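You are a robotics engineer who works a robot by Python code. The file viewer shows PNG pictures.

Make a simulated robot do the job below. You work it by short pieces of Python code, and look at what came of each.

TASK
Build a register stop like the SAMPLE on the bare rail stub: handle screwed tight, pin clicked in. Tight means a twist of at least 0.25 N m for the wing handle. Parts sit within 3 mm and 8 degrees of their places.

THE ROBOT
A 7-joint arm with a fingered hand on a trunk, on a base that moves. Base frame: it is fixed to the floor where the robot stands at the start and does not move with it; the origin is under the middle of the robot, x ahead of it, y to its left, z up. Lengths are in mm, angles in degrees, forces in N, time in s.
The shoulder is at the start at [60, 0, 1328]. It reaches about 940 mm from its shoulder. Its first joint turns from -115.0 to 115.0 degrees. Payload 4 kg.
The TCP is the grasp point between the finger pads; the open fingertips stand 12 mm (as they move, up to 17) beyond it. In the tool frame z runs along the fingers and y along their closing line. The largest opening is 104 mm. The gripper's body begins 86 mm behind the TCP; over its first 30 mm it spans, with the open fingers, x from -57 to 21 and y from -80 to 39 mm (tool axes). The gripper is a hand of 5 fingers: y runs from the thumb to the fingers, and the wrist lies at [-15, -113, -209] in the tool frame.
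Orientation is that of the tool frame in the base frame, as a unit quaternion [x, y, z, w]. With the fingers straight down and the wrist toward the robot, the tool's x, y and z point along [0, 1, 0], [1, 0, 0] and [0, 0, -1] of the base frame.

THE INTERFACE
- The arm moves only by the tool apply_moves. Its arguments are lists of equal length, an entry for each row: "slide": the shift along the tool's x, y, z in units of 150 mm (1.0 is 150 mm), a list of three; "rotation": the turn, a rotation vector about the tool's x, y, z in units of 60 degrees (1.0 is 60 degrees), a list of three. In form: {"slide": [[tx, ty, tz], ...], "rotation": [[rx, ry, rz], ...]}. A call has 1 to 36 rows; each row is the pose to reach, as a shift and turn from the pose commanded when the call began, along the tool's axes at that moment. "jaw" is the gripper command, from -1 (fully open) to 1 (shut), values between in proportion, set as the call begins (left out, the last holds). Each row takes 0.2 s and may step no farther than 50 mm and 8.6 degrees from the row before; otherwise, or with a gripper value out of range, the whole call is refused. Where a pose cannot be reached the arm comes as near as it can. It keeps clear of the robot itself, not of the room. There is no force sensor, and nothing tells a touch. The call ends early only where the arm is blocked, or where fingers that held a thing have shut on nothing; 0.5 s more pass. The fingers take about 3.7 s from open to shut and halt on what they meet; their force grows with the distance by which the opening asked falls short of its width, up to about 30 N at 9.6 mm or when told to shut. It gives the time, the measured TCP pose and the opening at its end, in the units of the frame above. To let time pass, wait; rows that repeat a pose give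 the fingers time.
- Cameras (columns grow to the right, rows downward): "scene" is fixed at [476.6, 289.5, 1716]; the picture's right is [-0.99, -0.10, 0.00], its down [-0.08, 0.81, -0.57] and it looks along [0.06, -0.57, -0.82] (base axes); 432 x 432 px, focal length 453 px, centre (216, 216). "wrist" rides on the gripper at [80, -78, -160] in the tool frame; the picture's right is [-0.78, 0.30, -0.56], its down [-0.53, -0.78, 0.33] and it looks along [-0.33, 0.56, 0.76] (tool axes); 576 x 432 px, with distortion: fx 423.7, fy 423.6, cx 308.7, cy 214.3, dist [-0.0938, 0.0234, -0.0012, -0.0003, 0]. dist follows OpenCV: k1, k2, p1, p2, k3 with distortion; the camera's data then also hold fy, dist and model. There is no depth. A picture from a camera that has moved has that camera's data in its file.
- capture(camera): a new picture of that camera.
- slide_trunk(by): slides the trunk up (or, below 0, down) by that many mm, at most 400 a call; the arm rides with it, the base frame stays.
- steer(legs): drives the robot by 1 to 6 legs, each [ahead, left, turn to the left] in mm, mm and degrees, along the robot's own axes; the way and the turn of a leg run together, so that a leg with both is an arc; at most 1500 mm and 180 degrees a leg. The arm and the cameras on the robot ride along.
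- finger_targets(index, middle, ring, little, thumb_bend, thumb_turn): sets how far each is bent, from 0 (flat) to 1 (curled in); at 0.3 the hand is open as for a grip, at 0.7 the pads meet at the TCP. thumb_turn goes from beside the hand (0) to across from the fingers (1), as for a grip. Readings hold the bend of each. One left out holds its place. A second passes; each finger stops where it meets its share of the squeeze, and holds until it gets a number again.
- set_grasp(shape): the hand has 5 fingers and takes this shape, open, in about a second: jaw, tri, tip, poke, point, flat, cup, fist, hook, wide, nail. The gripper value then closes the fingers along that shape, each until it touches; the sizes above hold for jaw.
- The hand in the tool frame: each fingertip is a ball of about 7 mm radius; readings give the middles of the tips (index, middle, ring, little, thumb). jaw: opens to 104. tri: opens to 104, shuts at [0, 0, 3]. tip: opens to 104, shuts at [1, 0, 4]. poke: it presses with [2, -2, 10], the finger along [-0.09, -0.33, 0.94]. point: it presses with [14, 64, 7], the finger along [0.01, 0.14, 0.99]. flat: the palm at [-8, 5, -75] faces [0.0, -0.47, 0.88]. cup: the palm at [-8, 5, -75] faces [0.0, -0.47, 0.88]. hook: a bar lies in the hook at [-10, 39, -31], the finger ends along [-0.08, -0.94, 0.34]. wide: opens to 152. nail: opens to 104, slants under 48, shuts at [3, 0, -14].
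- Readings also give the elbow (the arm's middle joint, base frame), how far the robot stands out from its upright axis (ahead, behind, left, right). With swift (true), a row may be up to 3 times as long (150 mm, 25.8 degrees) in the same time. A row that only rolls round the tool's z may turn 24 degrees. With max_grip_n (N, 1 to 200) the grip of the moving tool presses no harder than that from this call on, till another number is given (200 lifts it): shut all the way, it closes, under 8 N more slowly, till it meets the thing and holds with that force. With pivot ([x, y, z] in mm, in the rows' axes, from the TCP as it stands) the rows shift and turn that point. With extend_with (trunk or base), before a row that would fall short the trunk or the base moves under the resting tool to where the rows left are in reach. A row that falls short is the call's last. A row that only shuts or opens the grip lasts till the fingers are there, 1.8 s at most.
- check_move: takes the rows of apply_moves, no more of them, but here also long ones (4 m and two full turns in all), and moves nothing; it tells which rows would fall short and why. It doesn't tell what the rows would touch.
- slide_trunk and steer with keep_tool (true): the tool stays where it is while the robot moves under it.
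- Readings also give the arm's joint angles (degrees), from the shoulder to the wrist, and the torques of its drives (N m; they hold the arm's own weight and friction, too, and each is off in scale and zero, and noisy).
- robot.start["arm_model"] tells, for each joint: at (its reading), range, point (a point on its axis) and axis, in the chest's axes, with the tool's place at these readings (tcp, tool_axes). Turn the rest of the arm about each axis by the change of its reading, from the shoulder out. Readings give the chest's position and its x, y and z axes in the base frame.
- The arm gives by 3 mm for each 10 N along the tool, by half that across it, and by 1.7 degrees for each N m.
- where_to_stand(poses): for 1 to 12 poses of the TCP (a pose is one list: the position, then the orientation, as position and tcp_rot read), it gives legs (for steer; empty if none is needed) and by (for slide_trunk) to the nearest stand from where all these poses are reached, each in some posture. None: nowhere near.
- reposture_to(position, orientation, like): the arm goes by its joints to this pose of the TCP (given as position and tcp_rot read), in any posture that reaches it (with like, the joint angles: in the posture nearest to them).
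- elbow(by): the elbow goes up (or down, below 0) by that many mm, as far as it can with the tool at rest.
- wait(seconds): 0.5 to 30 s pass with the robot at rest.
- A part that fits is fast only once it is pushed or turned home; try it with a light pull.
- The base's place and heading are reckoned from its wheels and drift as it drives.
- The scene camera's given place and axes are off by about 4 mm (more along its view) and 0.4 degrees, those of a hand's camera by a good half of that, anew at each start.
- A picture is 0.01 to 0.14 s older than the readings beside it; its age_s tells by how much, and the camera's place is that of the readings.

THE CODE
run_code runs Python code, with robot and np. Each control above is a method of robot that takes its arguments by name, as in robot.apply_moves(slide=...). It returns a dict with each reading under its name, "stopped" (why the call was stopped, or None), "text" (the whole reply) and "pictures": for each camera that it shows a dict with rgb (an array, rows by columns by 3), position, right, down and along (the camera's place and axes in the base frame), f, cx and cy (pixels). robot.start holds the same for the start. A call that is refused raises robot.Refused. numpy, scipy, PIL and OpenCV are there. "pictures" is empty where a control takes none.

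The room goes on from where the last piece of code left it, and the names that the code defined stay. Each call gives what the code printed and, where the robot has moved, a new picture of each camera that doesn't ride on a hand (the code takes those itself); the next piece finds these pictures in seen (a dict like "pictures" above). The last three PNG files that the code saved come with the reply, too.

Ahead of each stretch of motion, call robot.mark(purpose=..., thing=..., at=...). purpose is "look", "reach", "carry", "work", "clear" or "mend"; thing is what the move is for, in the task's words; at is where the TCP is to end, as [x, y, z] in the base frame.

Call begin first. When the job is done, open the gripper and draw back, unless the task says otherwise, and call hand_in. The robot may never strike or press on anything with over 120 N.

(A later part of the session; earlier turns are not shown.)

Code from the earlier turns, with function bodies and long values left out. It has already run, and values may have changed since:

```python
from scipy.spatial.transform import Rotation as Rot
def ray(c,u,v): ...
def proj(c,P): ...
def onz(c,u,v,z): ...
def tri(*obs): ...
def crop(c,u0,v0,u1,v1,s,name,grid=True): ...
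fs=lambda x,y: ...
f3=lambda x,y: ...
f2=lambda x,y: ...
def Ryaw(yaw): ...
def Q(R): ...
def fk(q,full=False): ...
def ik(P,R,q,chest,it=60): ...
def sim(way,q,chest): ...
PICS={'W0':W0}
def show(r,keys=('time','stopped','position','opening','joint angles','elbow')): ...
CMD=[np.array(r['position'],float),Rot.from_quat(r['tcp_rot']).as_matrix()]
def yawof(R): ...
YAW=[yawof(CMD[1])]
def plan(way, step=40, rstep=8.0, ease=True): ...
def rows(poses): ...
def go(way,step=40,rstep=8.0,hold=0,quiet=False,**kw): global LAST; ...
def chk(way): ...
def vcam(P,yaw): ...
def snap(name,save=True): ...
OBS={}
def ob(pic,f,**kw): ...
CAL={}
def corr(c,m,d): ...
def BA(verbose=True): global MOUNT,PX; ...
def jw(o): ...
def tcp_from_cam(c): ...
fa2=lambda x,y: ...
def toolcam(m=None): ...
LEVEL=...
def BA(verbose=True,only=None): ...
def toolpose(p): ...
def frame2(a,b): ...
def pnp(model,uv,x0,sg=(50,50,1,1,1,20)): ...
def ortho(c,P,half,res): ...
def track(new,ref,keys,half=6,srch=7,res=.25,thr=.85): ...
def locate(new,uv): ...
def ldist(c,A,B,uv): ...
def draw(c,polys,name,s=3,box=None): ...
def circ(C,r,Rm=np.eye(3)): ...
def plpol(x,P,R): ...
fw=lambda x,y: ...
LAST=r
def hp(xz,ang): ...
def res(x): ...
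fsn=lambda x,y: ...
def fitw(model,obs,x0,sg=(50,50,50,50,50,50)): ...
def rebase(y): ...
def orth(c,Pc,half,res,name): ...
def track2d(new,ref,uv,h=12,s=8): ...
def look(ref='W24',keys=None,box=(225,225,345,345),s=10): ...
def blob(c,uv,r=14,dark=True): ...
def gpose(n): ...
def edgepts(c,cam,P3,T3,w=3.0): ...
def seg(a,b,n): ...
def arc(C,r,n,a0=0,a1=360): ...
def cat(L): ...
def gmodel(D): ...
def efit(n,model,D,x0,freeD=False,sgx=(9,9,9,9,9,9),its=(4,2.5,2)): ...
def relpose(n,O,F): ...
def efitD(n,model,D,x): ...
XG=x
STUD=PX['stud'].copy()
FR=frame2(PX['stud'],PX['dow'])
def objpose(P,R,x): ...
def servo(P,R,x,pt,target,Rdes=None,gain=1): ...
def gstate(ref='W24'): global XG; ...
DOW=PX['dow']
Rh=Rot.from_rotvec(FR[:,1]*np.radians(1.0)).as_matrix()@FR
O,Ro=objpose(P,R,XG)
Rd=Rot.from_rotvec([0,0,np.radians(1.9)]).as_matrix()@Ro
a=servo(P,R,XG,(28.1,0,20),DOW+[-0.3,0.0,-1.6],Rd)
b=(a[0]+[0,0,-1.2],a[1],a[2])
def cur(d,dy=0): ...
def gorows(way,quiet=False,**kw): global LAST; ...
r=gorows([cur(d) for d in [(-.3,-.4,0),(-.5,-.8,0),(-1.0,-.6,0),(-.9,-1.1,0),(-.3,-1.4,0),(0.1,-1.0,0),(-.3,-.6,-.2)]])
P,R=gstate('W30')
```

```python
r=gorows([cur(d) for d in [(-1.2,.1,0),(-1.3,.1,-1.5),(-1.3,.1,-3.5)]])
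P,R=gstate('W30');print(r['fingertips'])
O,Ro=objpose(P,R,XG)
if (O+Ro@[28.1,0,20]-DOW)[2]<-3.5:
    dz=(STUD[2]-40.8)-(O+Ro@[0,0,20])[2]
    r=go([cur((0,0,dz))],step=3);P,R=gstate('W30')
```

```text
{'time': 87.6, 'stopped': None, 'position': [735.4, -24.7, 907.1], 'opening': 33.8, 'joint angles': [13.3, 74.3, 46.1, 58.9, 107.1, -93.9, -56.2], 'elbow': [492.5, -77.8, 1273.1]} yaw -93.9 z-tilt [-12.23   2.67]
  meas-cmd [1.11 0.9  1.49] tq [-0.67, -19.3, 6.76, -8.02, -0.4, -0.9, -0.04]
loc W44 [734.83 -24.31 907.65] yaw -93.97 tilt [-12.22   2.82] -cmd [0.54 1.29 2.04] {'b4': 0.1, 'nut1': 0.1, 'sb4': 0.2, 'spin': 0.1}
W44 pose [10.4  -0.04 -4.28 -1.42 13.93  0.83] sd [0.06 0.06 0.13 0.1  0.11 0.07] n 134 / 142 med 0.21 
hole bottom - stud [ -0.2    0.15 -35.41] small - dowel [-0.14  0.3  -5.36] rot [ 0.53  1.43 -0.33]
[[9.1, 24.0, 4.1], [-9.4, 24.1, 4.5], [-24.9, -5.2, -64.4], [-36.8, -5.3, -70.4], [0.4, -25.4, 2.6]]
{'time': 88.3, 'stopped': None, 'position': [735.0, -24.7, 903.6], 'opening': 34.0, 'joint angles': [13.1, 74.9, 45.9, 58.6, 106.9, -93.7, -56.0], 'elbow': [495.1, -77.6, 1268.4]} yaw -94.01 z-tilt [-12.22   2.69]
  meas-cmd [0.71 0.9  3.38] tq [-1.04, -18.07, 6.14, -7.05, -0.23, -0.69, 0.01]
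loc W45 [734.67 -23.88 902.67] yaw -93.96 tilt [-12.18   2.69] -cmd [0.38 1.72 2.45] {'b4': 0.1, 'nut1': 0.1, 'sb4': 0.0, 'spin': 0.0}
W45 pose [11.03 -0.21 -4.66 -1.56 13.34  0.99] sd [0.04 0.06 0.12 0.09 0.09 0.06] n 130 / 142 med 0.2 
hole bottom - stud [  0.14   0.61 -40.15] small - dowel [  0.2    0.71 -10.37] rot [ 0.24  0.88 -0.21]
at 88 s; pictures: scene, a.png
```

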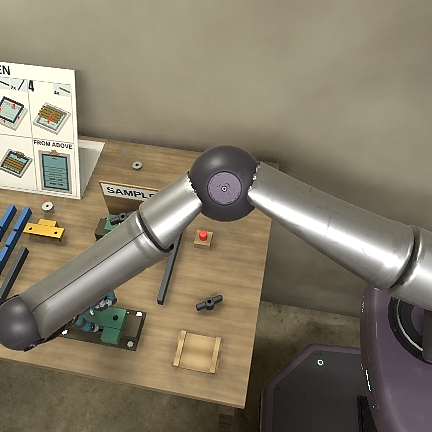

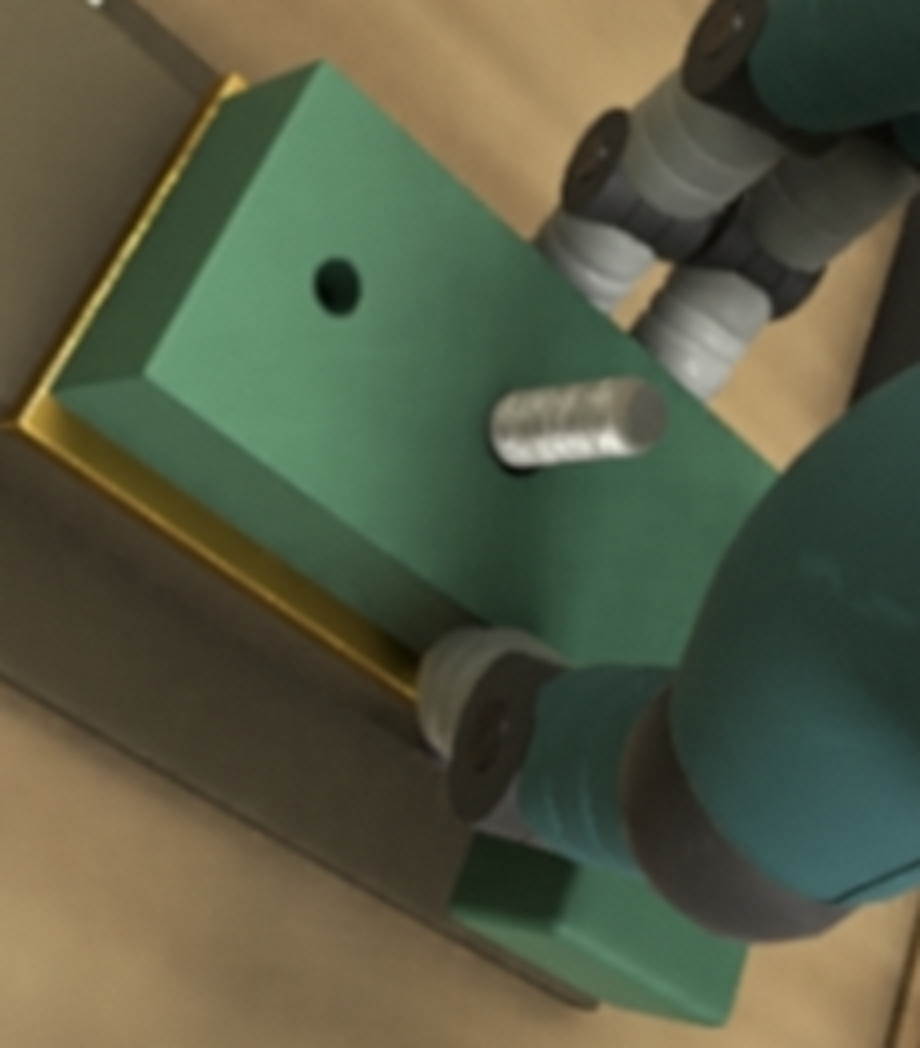

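```python
WS=PX['wash'].copy();tl=cur((0,0,0))[2]
way=[(CMD[0]+[3,0,30],YAW[0],tl*.8),((738,-45,975),-85),((745,-230,1025),-45),((750,-400,1005),-20),((WS[0],WS[1],940),-15),((WS[0],WS[1],895),-15)]
chk(way+[((WS[0],WS[1],858),-15)])
robot.mark(purpose='clear',thing='green block',at=[738,-45,975])
r=gorows([cur((0,0,0))],jaw=jw(55),quiet=True)
P,R=gstate('W30');GO,GR=objpose(P,R,XG)
robot.mark(purpose='reach',thing='washer',at=[WS[0],WS[1],860])
CMD[0]=CMD[0]+[0,0.8,1.5]
r=go(way)
c=snap('A1');fb=crop(c,200,250,310,360,10,'b.png')
```

```text
6 would fall short: row 5, 6 (row 5: joint 7 at its end (1 is at the shoulder); short by 21.0 mm and 2.0 degrees; another posture of the arm reaches the last pose; with extend_with the robot looks for a place from which the rows are in reach)
fingertips at the last pose, as now bent (base frame): [[778.0, -443.0, 855.0], [773.0, -460.0, 855.0], [741.0, -468.0, 924.0], [737.0, -480.0, 929.0], [727.0, -439.0, 857.0]]
loc W46 [734.72 -23.53 900.51] yaw -93.93 tilt [-12.24   2.83] -cmd [0.43 2.07 0.29] {'b4': 0.0, 'nut1': 0.1, 'sb4': 0.1, 'spin': 0.1}
W46 pose [10.59  0.15 -6.52 -1.7  13.03  1.08] sd [0.04 0.05 0.11 0.09 0.1  0.06] n 122 / 142 med 0.19 
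hole bottom - stud [  0.01   0.54 -40.43] small - dowel [  0.07   0.62 -10.83] rot [ 0.23  0.51 -0.17]
{'time': 93.4, 'stopped': None, 'position': [751.5, -419.7, 989.6], 'opening': 54.4, 'joint angles': [68.3, 85.6, 86.5, 56.5, 91.4, -52.9, -172.8], 'elbow': [293.9, -326.3, 1202.2]} yaw -17.82 z-tilt [-0.27  0.37]
  meas-cmd [-0.37 26.33 94.6 ] tq [-0.22, -17.31, 10.6, -2.09, 0.02, 0.79, 0.07]
at 93 s; pictures: scene, a.png, w.png, b.png
```

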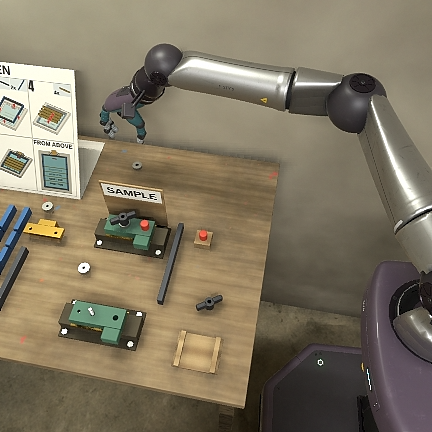

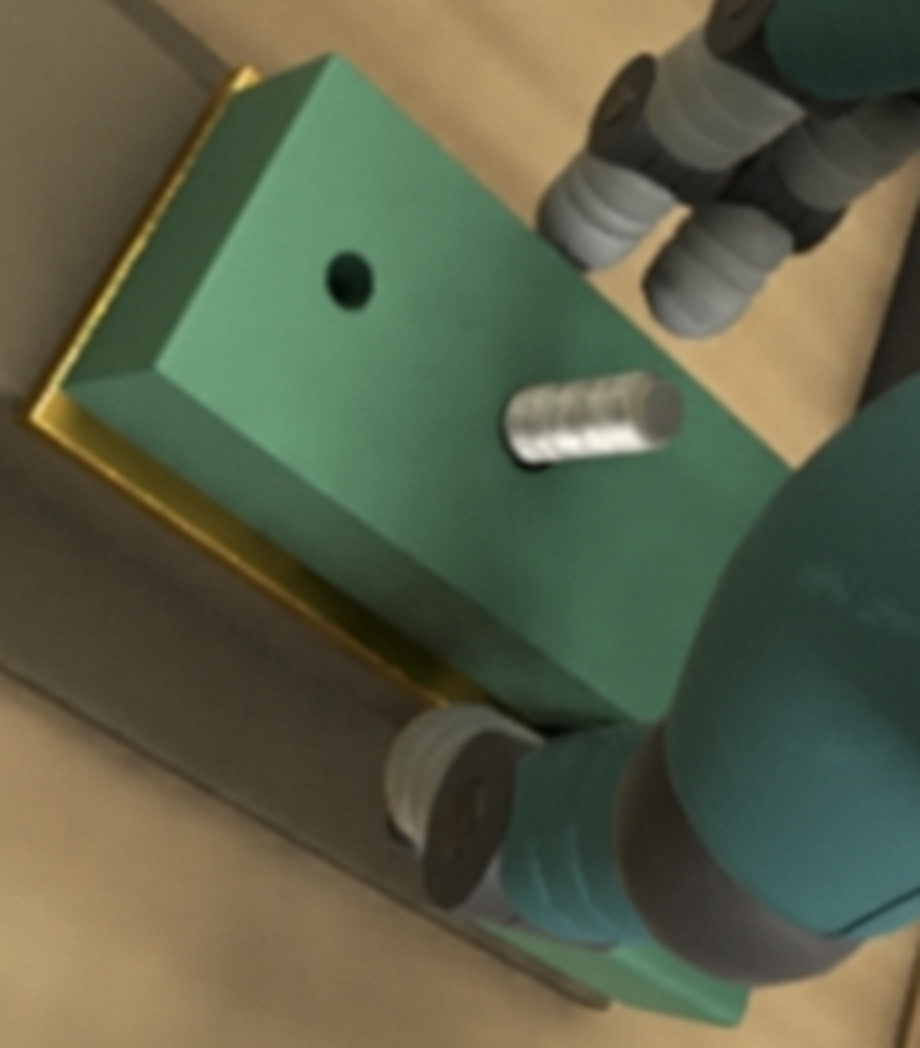

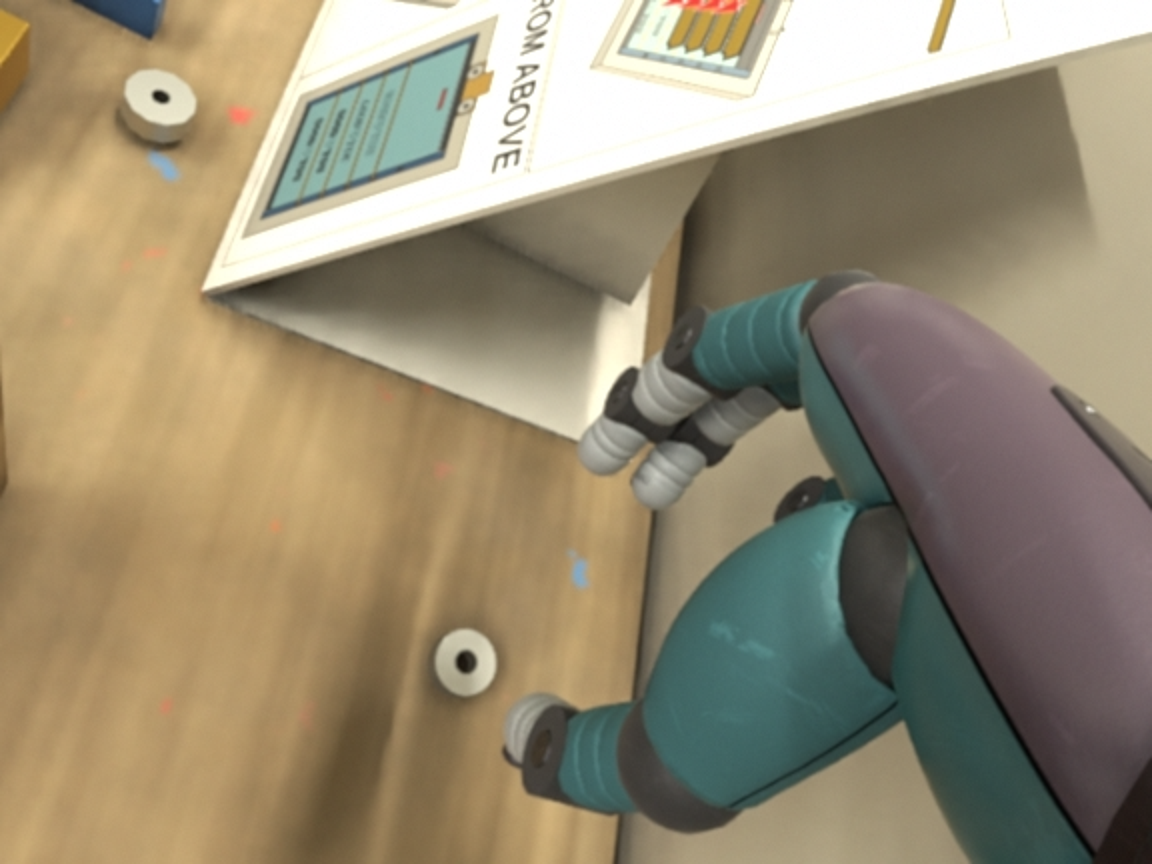

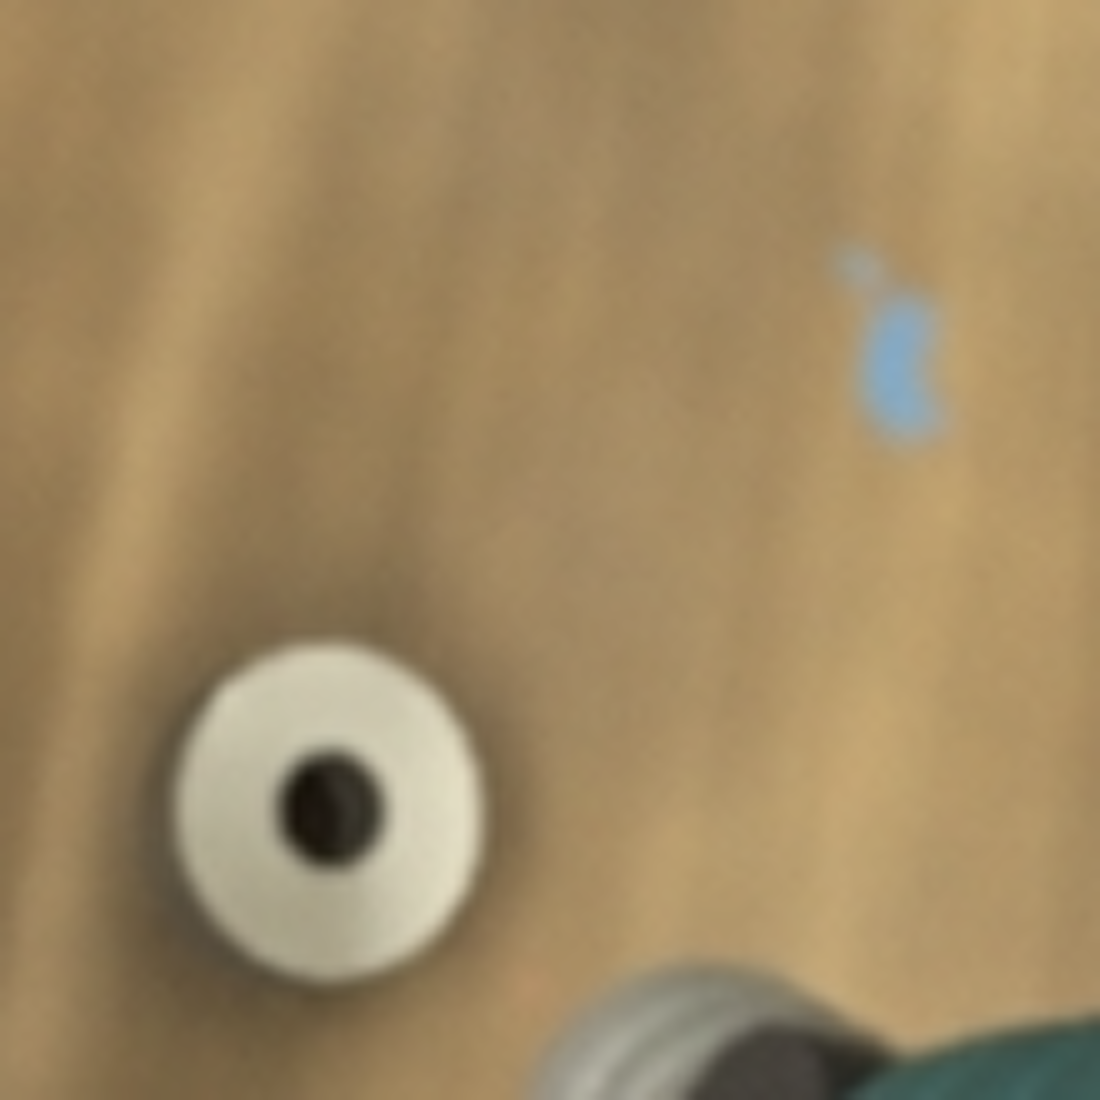

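```python
print(LAST['text']);print([k for k in LAST])
ob('A1',fb,wash=(330,810),blue=(898,365));ob('A1',f2,nut2=(160.5,96.5))
BA(only=['A1','wash','blue','red4','red5','stud']);WS=PX['wash'].copy()
P,R=toolpose('A1');print(P,yawof(R))
CMD[0]=(P+np.array(LAST['position']))/2;CMD[1]=Rot.from_quat(LAST['tcp_rot']).as_matrix();YAW[0]=yawof(CMD[1])
def chk(way):
    ps=plan(way,step=60,rstep=15,ease=False);sl,ro=rows(ps)
    tx=robot.check_move(slide=sl,rotation=ro)['text'].split('\n')[0];print(len(ps),tx);return tx.startswith('every row')
for y in (-30,-40,-50):
    chk([((WS[0],WS[1]+10,960),y),((WS[0],WS[1],895),y),((WS[0],WS[1],858),y),((WS[0],WS[1],950),y),((750,-400,1010),y),((745,-230,1020),y),((746,-25,950),y)])
print(np.linalg.norm(onz(CAL['A1'],*fb(330,640),WS[2])-onz(CAL['A1'],*fb(328,982),WS[2])))
```

```text
time: 93.4
position: [751.5, -419.7, 989.6]
tcp_rot: [0.808, 0.589, 0.0, -0.004]
opening: 54.4
shape: tri
bend: [0.49, 0.48, 0.95, 0.96, 0.5, 1.0]
fingertips: [[8.7, 33.3, 3.9], [-8.8, 34.1, 4.6], [-25.0, -7.5, -56.0], [-35.8, -8.0, -62.6], [-0.3, -34.4, 2.8]]
joint angles: [68.3, 85.6, 86.5, 56.5, 91.4, -52.9, -172.8]
joint torques: [-0.22, -17.31, 10.6, -2.09, 0.02, 0.79, 0.07]
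elbow: [293.9, -326.3, 1202.2]
out of reach, approached as far as the arm can: row 14 (row 14: joint 7 at its end (1 is at the shoulder); short by 9.0 mm and 1.0 degrees)
joints allow a turn about the tool's z of: [100.0, 0.0]
trunk travel left (down, up): [-758.0, 232.0]
robot x, y, heading: [106.6, -2.0, -0.2]
stands out: [709.0, 276.0, 276.0, 485.0]
chest position: [108.9, -1.8, 1177.5]
chest axes: [[1.0, -0.0024, -0.0014], [0.0024, 1.0, 0.0012], [0.0014, -0.0012, 1.0]]
['stopped', 'text', 'time', 'position', 'tcp_rot', 'opening', 'shape', 'bend', 'fingertips', 'joint angles', 'joint torques', 'elbow', 'out of reach, approached as far as the arm can', "joints allow a turn about the tool's z of", 'trunk travel left (down, up)', 'robot x, y, heading', 'stands out', 'chest position', 'chest axes', 'pictures']
mount [ 0.44 -0.05 -1.29 -0.02  0.22 -0.06] sd [0.59 0.53 0.87 0.08 0.08 0.08]
A1 [ 0.56 -0.35 -0.12 -0.03 -0.01  0.01]
blue [ 796.54 -496.89  849.39] [0.99 0.96 1.09]
red4 [ 676.55 -485.7   849.37] [1.01 0.9  1.09]
red5 [ 526.77 -477.73  849.46] [0.75 0.74 1.07]
stud [746.49 -25.18 924.97] [0.54 0.51 0.98]
wash [ 751.4  -446.07  857.27] [0.94 0.87 1.31]
big {}
[ 750.56 -418.75  989.21] -17.991623881039196
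12 every row is in reach
13 every row is in reach
14 every row is in reach
24.720317166662394
at 93 s; pictures: scene
```

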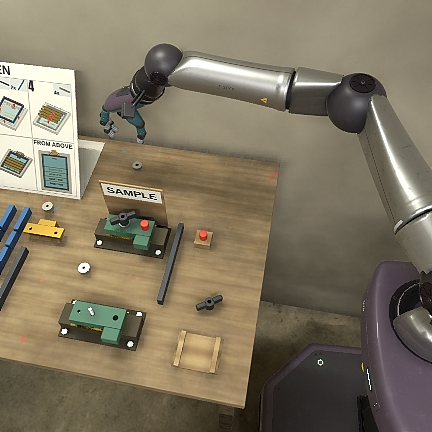

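```python
import ast
def cmdpos(nrep=8):
    out=[];rng=np.random.default_rng(0)
    for i in range(nrep):
        d=rng.uniform(-1,1,3);tx=robot.check_move(slide=[(d/150).tolist()],rotation=[[0,0,0]])['text']
        F_=np.array(ast.literal_eval(tx.split('(base frame): ')[1].split('\n')[0]))
        out.append((F_-(np.array(LAST['fingertips'])+d)@CMD[1].T).mean(0))
    return np.mean(out,0)
cp=cmdpos();print(cp,CMD[0])
if np.linalg.norm(cp-CMD[0])>3: CMD[0]=cp
r=go([((WS[0],WS[1]+8,955),-36),((WS[0],WS[1],892),-38)],step=25,jaw=jw(40))
print(r['fingertips'],cmdpos())
c=snap('A2');fb=crop(c,220,230,340,370,9,'b.png')
```

```text
[ 751.57 -419.13  989.88] [ 751.03 -419.23  989.41]
{'time': 95.9, 'stopped': None, 'position': [753.6, -445.8, 892.8], 'opening': 40.1, 'joint angles': [64.3, 89.8, 74.2, 53.9, 77.0, -45.5, -142.1], 'elbow': [318.1, -314.4, 1177.7]} yaw -38.3 z-tilt [ 0.1  -0.21]
  meas-cmd [2.2  0.27 0.8 ] tq [-0.57, -18.3, 9.09, -1.98, -0.19, 0.62, 0.03]
[[8.5, 26.9, 4.6], [-8.9, 26.7, 4.4], [-24.9, -7.0, -55.1], [-35.7, -7.8, -60.5], [-0.5, -27.4, 2.9]] [ 752.18 -446.54  892.8 ]
at 96 s; pictures: scene, w.png, b.png
```

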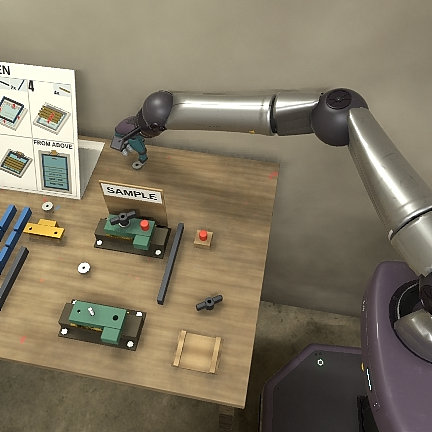

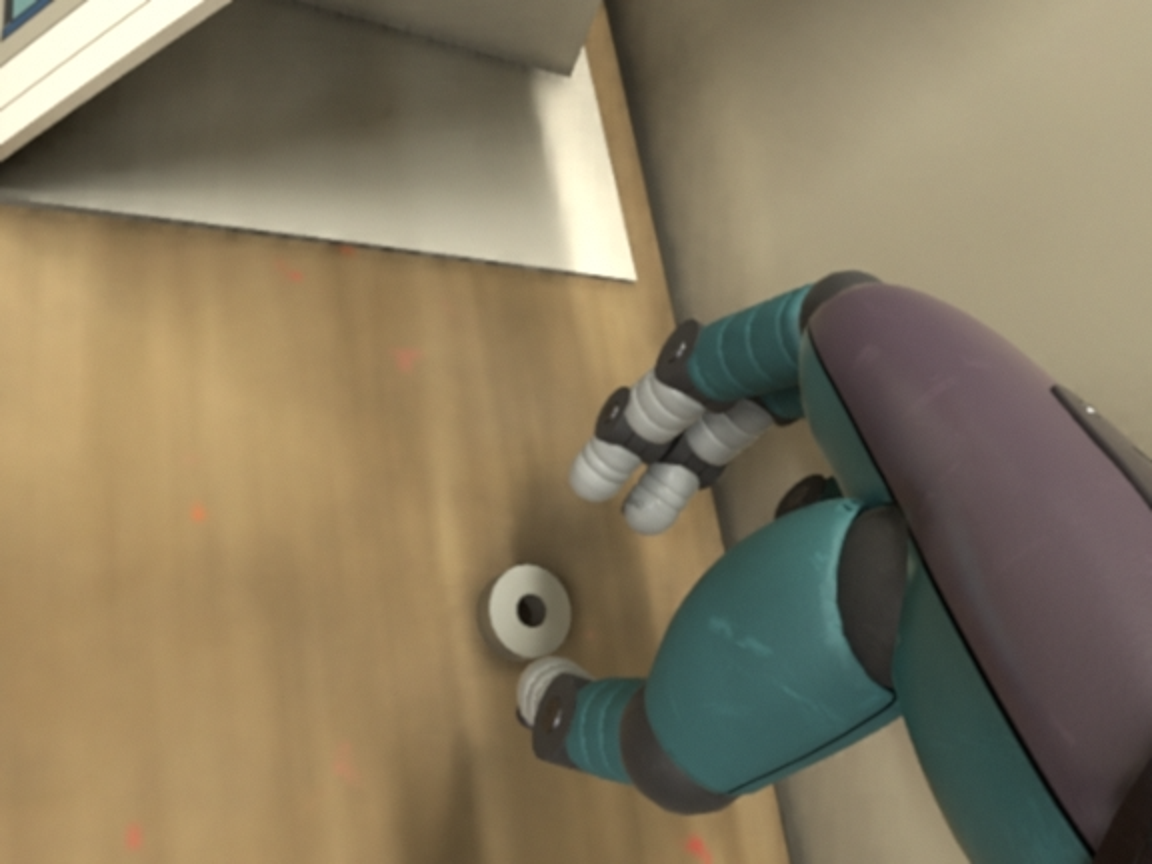

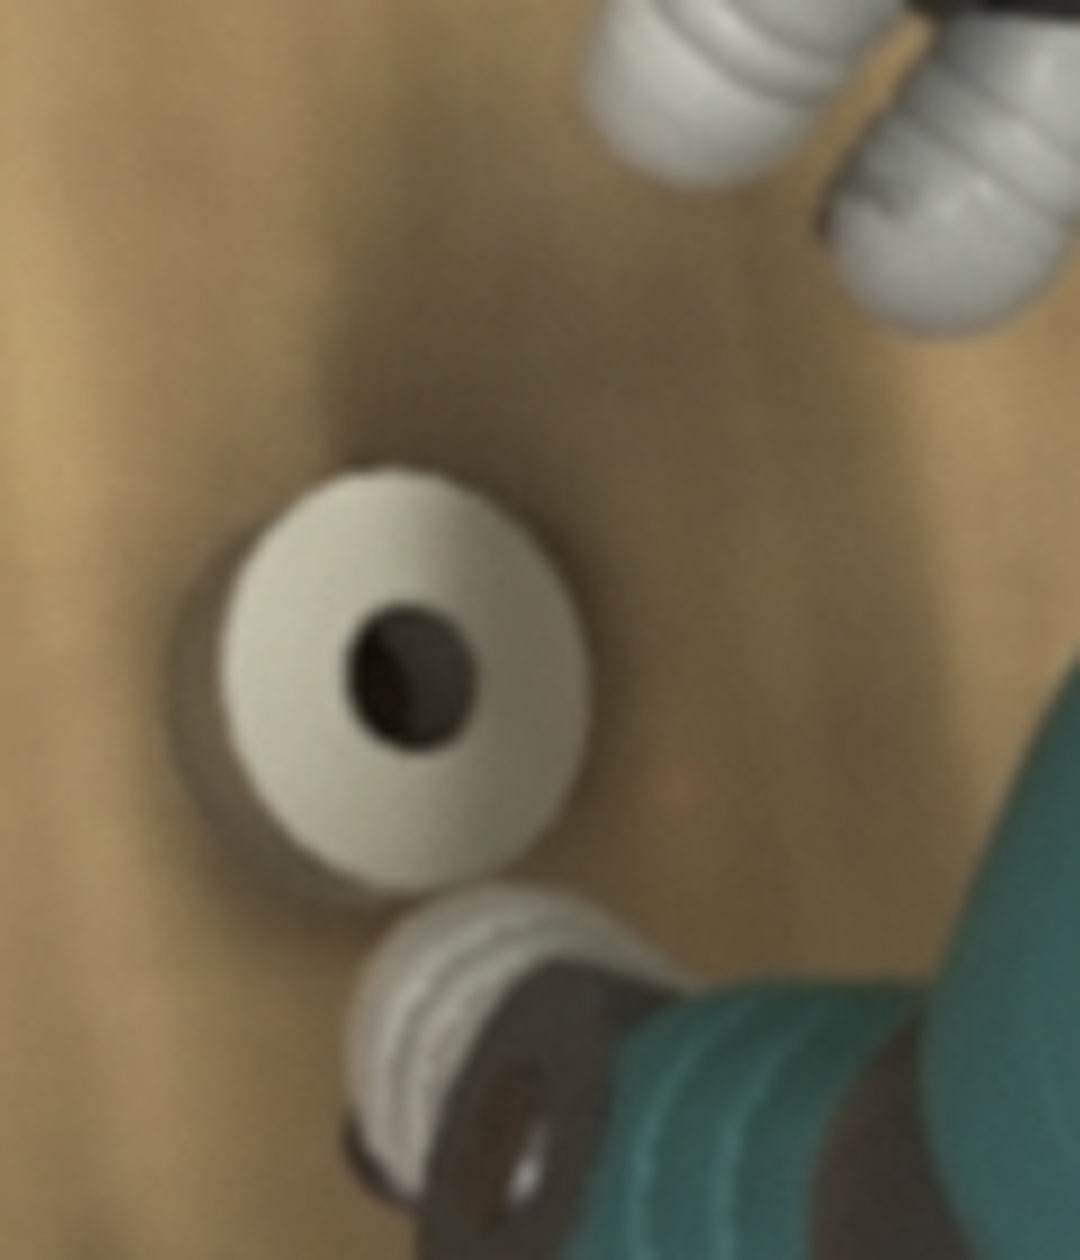

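```python
ob('A2',fb,wash=(411,678));ob('A2',f2,sc=(637,281),red6=(199,513),red7=(405,358),red4=(697,849),red8=(134,836))
ob('A1',f2,red6=(276,525),red7=(442,468),red8=(167,706));ob('W1',f2,sc=(809,156),red8=(552,235),red7=(716,104));ob('W0',f2,sc=(719,179),red8=(505,244))
LEVEL[3]+=['red6','red7','red8']
BA(only=['A1','A2','wash','blue','red4','red6','sc']);WS=PX['wash'].copy();TZ=PX['red6'][2]
P,R=toolpose('A2');print(P,yawof(R),R.T@(WS-P))
CMD[0]=CMD[0]+(P-CMD[0])*0.7
TW=np.array([-1.8,0,0])
r=go([((WS[0],WS[1],875),-38,TW),((WS[0],WS[1],TZ+10.8),-38,TW)],step=10)
c=snap('A3');fb=crop(c,240,220,360,360,9,'b.png');print(r['fingertips'])
P,R=locate('A3',track('A3','A2',['wash','sc','red6','red7'],half=7,thr=.7));print(R.T@(WS-P))
```

```text
mount [ 0.7   0.29 -1.59  0.04  0.14 -0.07] sd [0.58 0.51 0.85 0.07 0.08 0.08]
A1 [-0.03  0.03  0.87 -0.04  0.01  0.05]
A2 [-1.18  0.16  0.12 -0.01 -0.03  0.02]
blue [ 796.53 -496.86  849.13] [0.91 0.88 1.09]
red4 [ 676.16 -485.52  849.31] [0.79 0.78 1.08]
red6 [ 788.65 -371.52  849.  ] [0.75 0.68 1.08]
sc [ 852.4  -518.17  853.61] [1.17 1.15 1.39]
wash [ 751.01 -445.85  857.95] [0.77 0.76 1.21]
big {('W0', 'red8'): [13.9, -46.6], ('W1', 'red8'): [16.8, -61.2]}
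[ 752.08 -444.62  891.35] -38.30668714694722 [-1.51 -0.18 33.41]
{'time': 97.3, 'stopped': None, 'position': [751.9, -446.0, 862.0], 'opening': 40.1, 'joint angles': [64.6, 92.1, 71.8, 54.5, 72.9, -41.0, -138.1], 'elbow': [319.4, -316.4, 1166.0]} yaw -38.15 z-tilt [ 1.62 -1.5 ]
  meas-cmd [ 0.89 -0.15  2.2 ] tq [0.29, -16.55, 8.19, -2.46, -0.09, 0.62, -0.03]
[[8.5, 26.9, 4.6], [-8.9, 26.7, 4.4], [-24.9, -7.0, -55.1], [-35.7, -7.8, -60.5], [-0.5, -27.4, 2.9]]
loc A3 [ 752.44 -445.05  862.48] yaw -38.28 tilt [ 1.73 -1.48] -cmd [1.43 0.8  2.68] {'wash': 0.1, 'sc': 0.3, 'red6': 0.1, 'red7': 0.3}
[-1.51 -0.81  4.51]
at 97 s; pictures: scene, w.png, b.png
```

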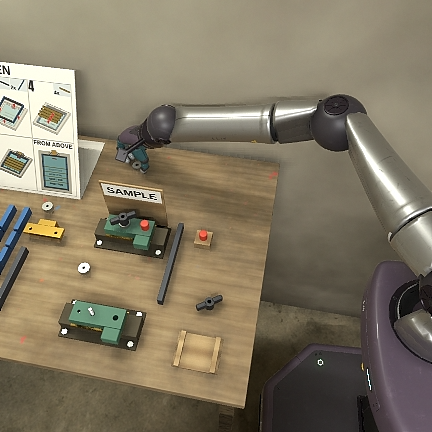

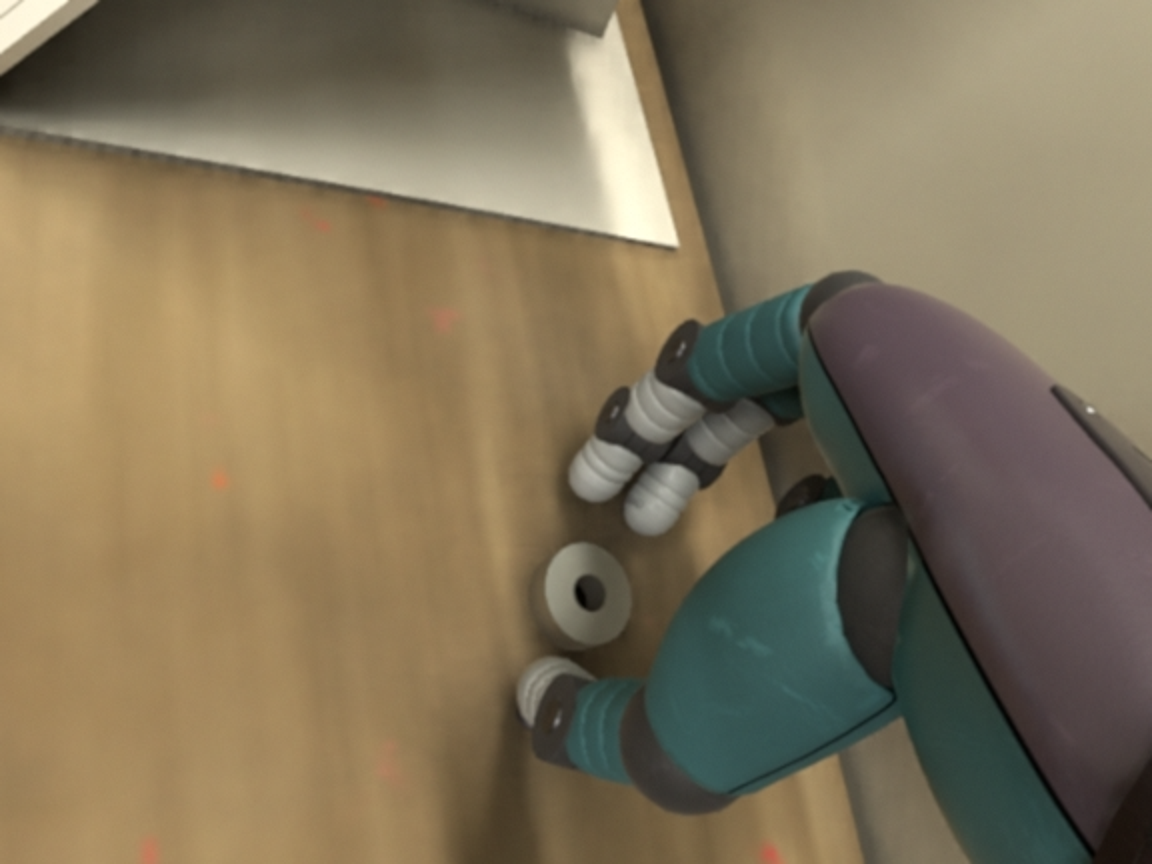

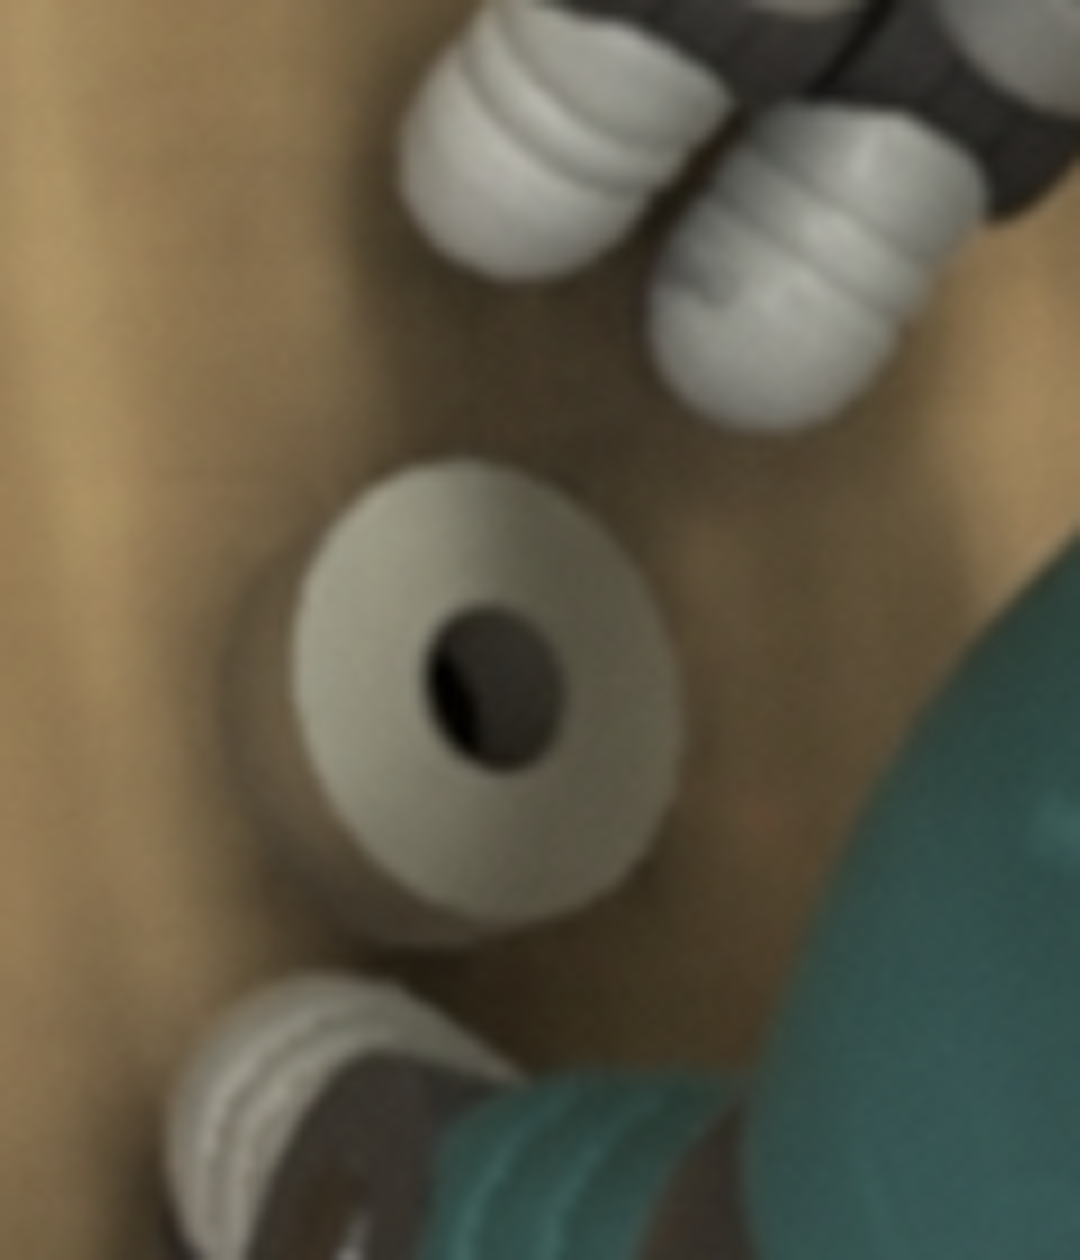

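```python
OBS.pop(('W0','red8'));OBS.pop(('W1','red8'))
for k,v in track('A3','A2',['sc','red6','red7'],half=7,thr=.7).items():OBS['A3',k]=v
ob('A3',fb,wash=(493,689))
r=gorows([(CMD[0]+[-1.2,-0.8,0.6],-38,np.zeros(3))]*3,jaw=jw(15),max_grip_n=12)
print(r['fingertips'])
c=snap('A4',False);fb=crop(c,240,220,360,360,7,'a.png')
robot.mark(purpose='carry',thing='washer',at=[746.5,-25,918])
r=go([(CMD[0]+[0,0,24],-38)],step=8)
print(r['fingertips'])
c=snap('A5',False);fb=crop(c,240,220,360,360,9,'b.png')
BA(only=['A1','A2','A3','wash','red6','stud']);WS=PX['wash'].copy()
P,R=toolpose('A3');print(P,R.T@(WS-P))
```

```text
{'time': 99.4, 'stopped': None, 'position': [751.5, -448.4, 861.7], 'opening': 18.2, 'joint angles': [64.0, 92.3, 72.5, 52.7, 75.6, -42.4, -141.3], 'elbow': [321.7, -315.1, 1166.1]} yaw -38.3 z-tilt [ 0.41 -0.31]
  meas-cmd [ 1.69 -1.75  1.3 ] tq [-0.41, -17.08, 8.01, -1.17, 0.0, 0.47, 0.0]
[[9.2, 16.2, 4.2], [-9.7, 13.0, 2.5], [-24.6, -4.4, -65.3], [-36.6, -5.3, -70.5], [-0.7, -16.3, 1.4]]
{'time': 100.9, 'stopped': None, 'position': [748.9, -448.1, 883.6], 'opening': 11.3, 'joint angles': [64.9, 90.8, 74.4, 54.0, 76.1, -44.8, -142.1], 'elbow': [314.6, -316.4, 1174.3]} yaw -38.3 z-tilt [ 0.2  -0.16]
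  meas-cmd [-0.91 -1.45 -0.8 ] tq [0.13, -17.42, 9.55, -1.75, -0.16, 0.65, -0.02]
[[9.0, 12.2, 3.9], [-8.7, 12.3, 3.8], [-25.5, -5.9, -60.5], [-36.2, -6.9, -67.8], [-0.3, -11.3, 3.1]]
mount [ 0.49  0.06 -1.4  -0.01  0.21 -0.07] sd [0.58 0.5  0.83 0.07 0.07 0.08]
A1 [ 0.8  -0.29  0.09 -0.04 -0.01  0.01]
A2 [-0.52 -0.16 -0.14 -0.   -0.02  0.02]
A3 [-0.34  0.2  -0.09 -0.   -0.01 -0.06]
red6 [ 789.16 -371.87  849.41] [0.67 0.62 1.07]
stud [746.52 -25.09 925.03] [0.51 0.48 0.97]
wash [ 751.72 -446.29  857.6 ] [0.68 0.72 1.17]
big {}
[ 753.07 -445.46  862.13] [-1.48 -0.73  4.5 ]
at 101 s; pictures: scene, a.png, b.png
```

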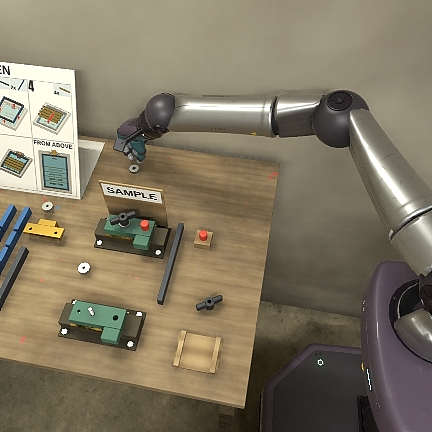

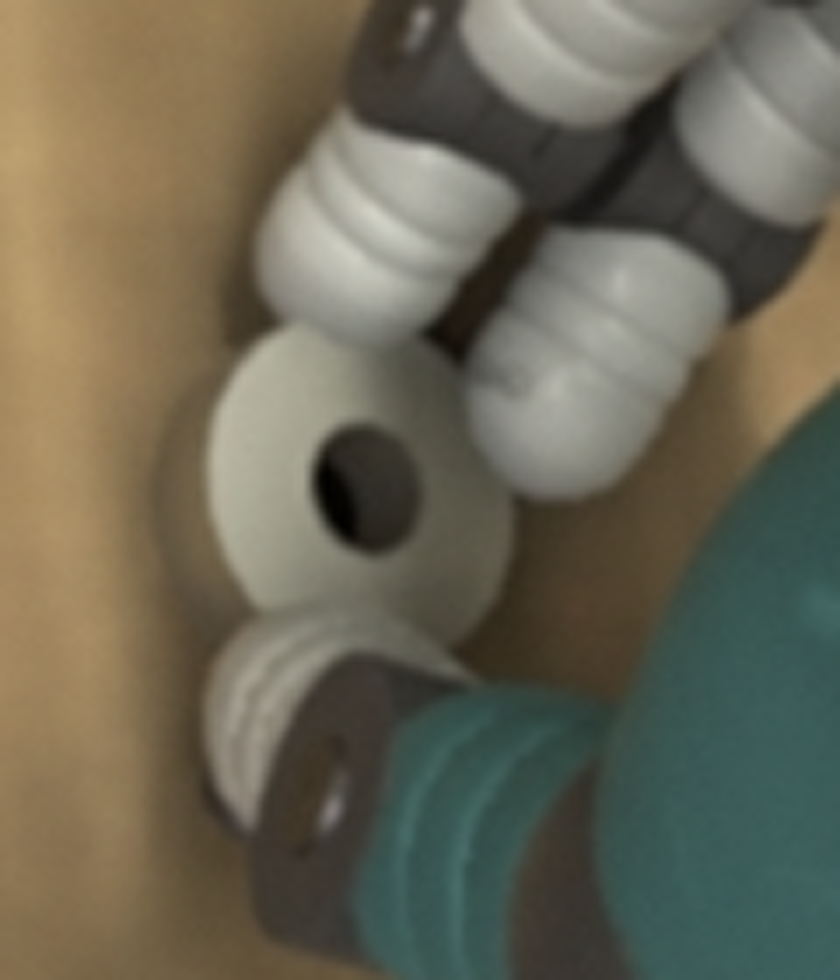

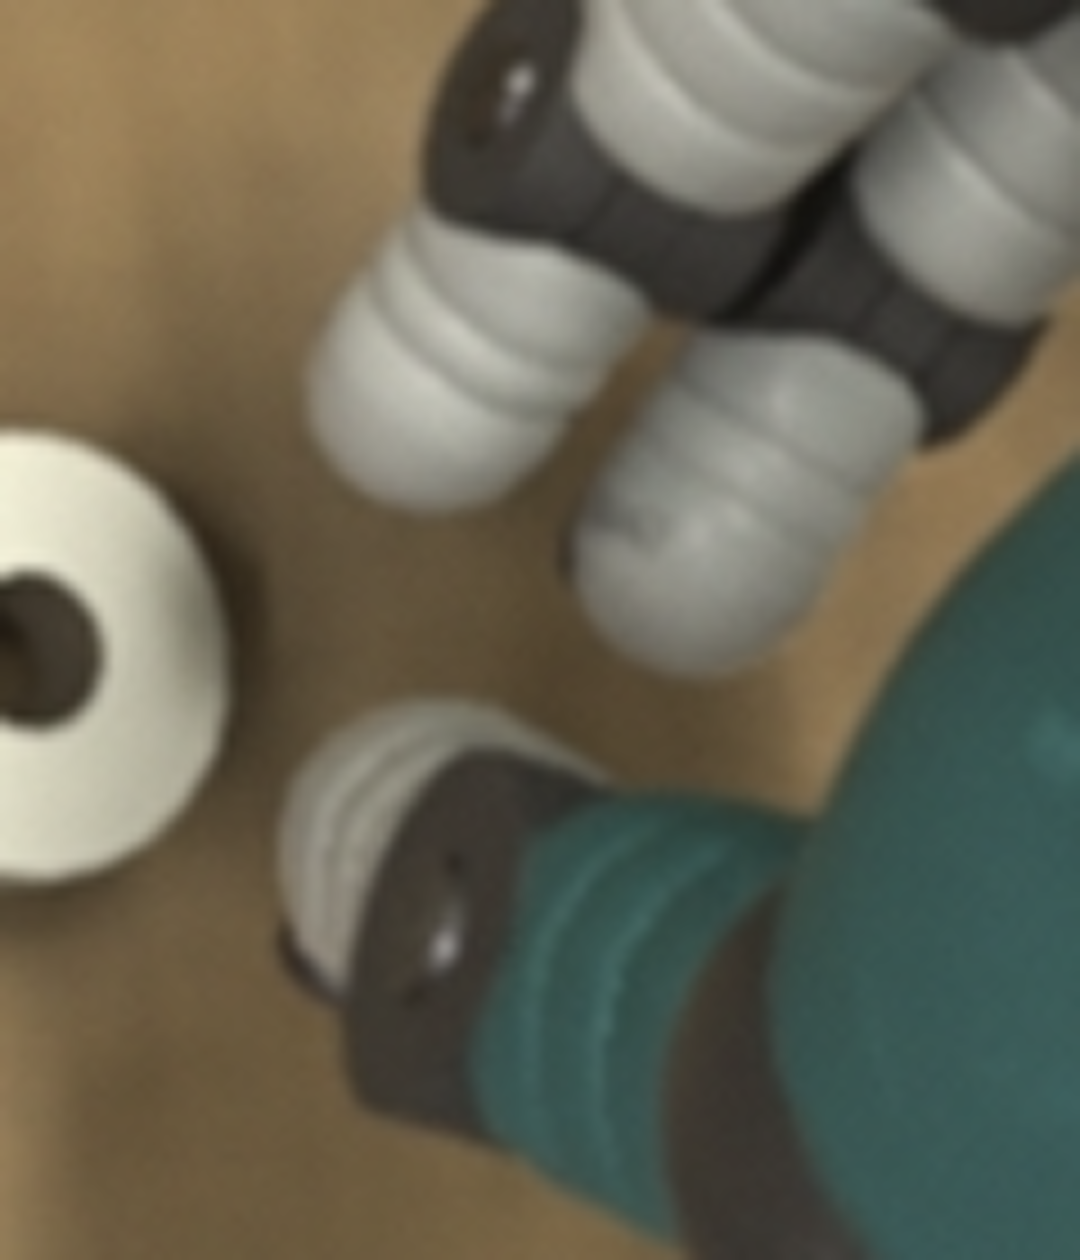

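```python
robot.mark(purpose='mend',thing='washer',at=[758,-432,865])
P,R=locate('A5',track('A5','A2',['sc','red6','red7'],half=7,thr=.7))
Wn=onz(CAL['A5'],*blob(PICS['A5'],fb(35,650),r=12),WS[2]);print(Wn)
r=robot.set_grasp(shape='nail');LAST=r;print(r['fingertips'],r['opening'])
r=gorows([((Wn[0],Wn[1],880),-38)]*2,jaw=jw(36));print(r['fingertips'],r['bend'])
c=snap('A6');fb=crop(c,220,200,360,380,7,'b.png')
```

```text
loc A5 [ 749.91 -447.61  883.9 ] yaw -38.23 tilt [ 0.25 -0.29] -cmd [ 0.1  -0.95 -0.5 ] {'sc': 0.2, 'red6': 0.1, 'red7': 0.1}
[ 757.17 -434.34  857.6 ]
[[1.4, 56.7, 2.8], [-8.7, -5.8, -43.1], [-23.9, -6.5, -56.0], [-37.4, -7.8, -62.5], [0.4, -58.0, 2.4]] 97.0
{'time': 103.0, 'stopped': None, 'position': [756.8, -435.2, 880.4], 'opening': 40.9, 'joint angles': [63.7, 90.9, 73.7, 54.5, 74.9, -44.8, -139.7], 'elbow': [323.0, -312.0, 1171.3]} yaw -38.2 z-tilt [ 0.36 -0.21]
  meas-cmd [-0.37 -0.86  0.4 ] tq [-0.23, -17.42, 9.47, -2.41, -0.14, 0.66, 0.0]
[[0.8, 27.3, -13.8], [-7.9, -2.8, -47.2], [-25.0, -6.7, -56.0], [-36.9, -8.2, -61.9], [1.3, -29.1, -14.8]] [0.65, 0.93, 0.95, 0.96, 0.41, 1.0]
at 103 s; pictures: scene, w.png, b.png
```

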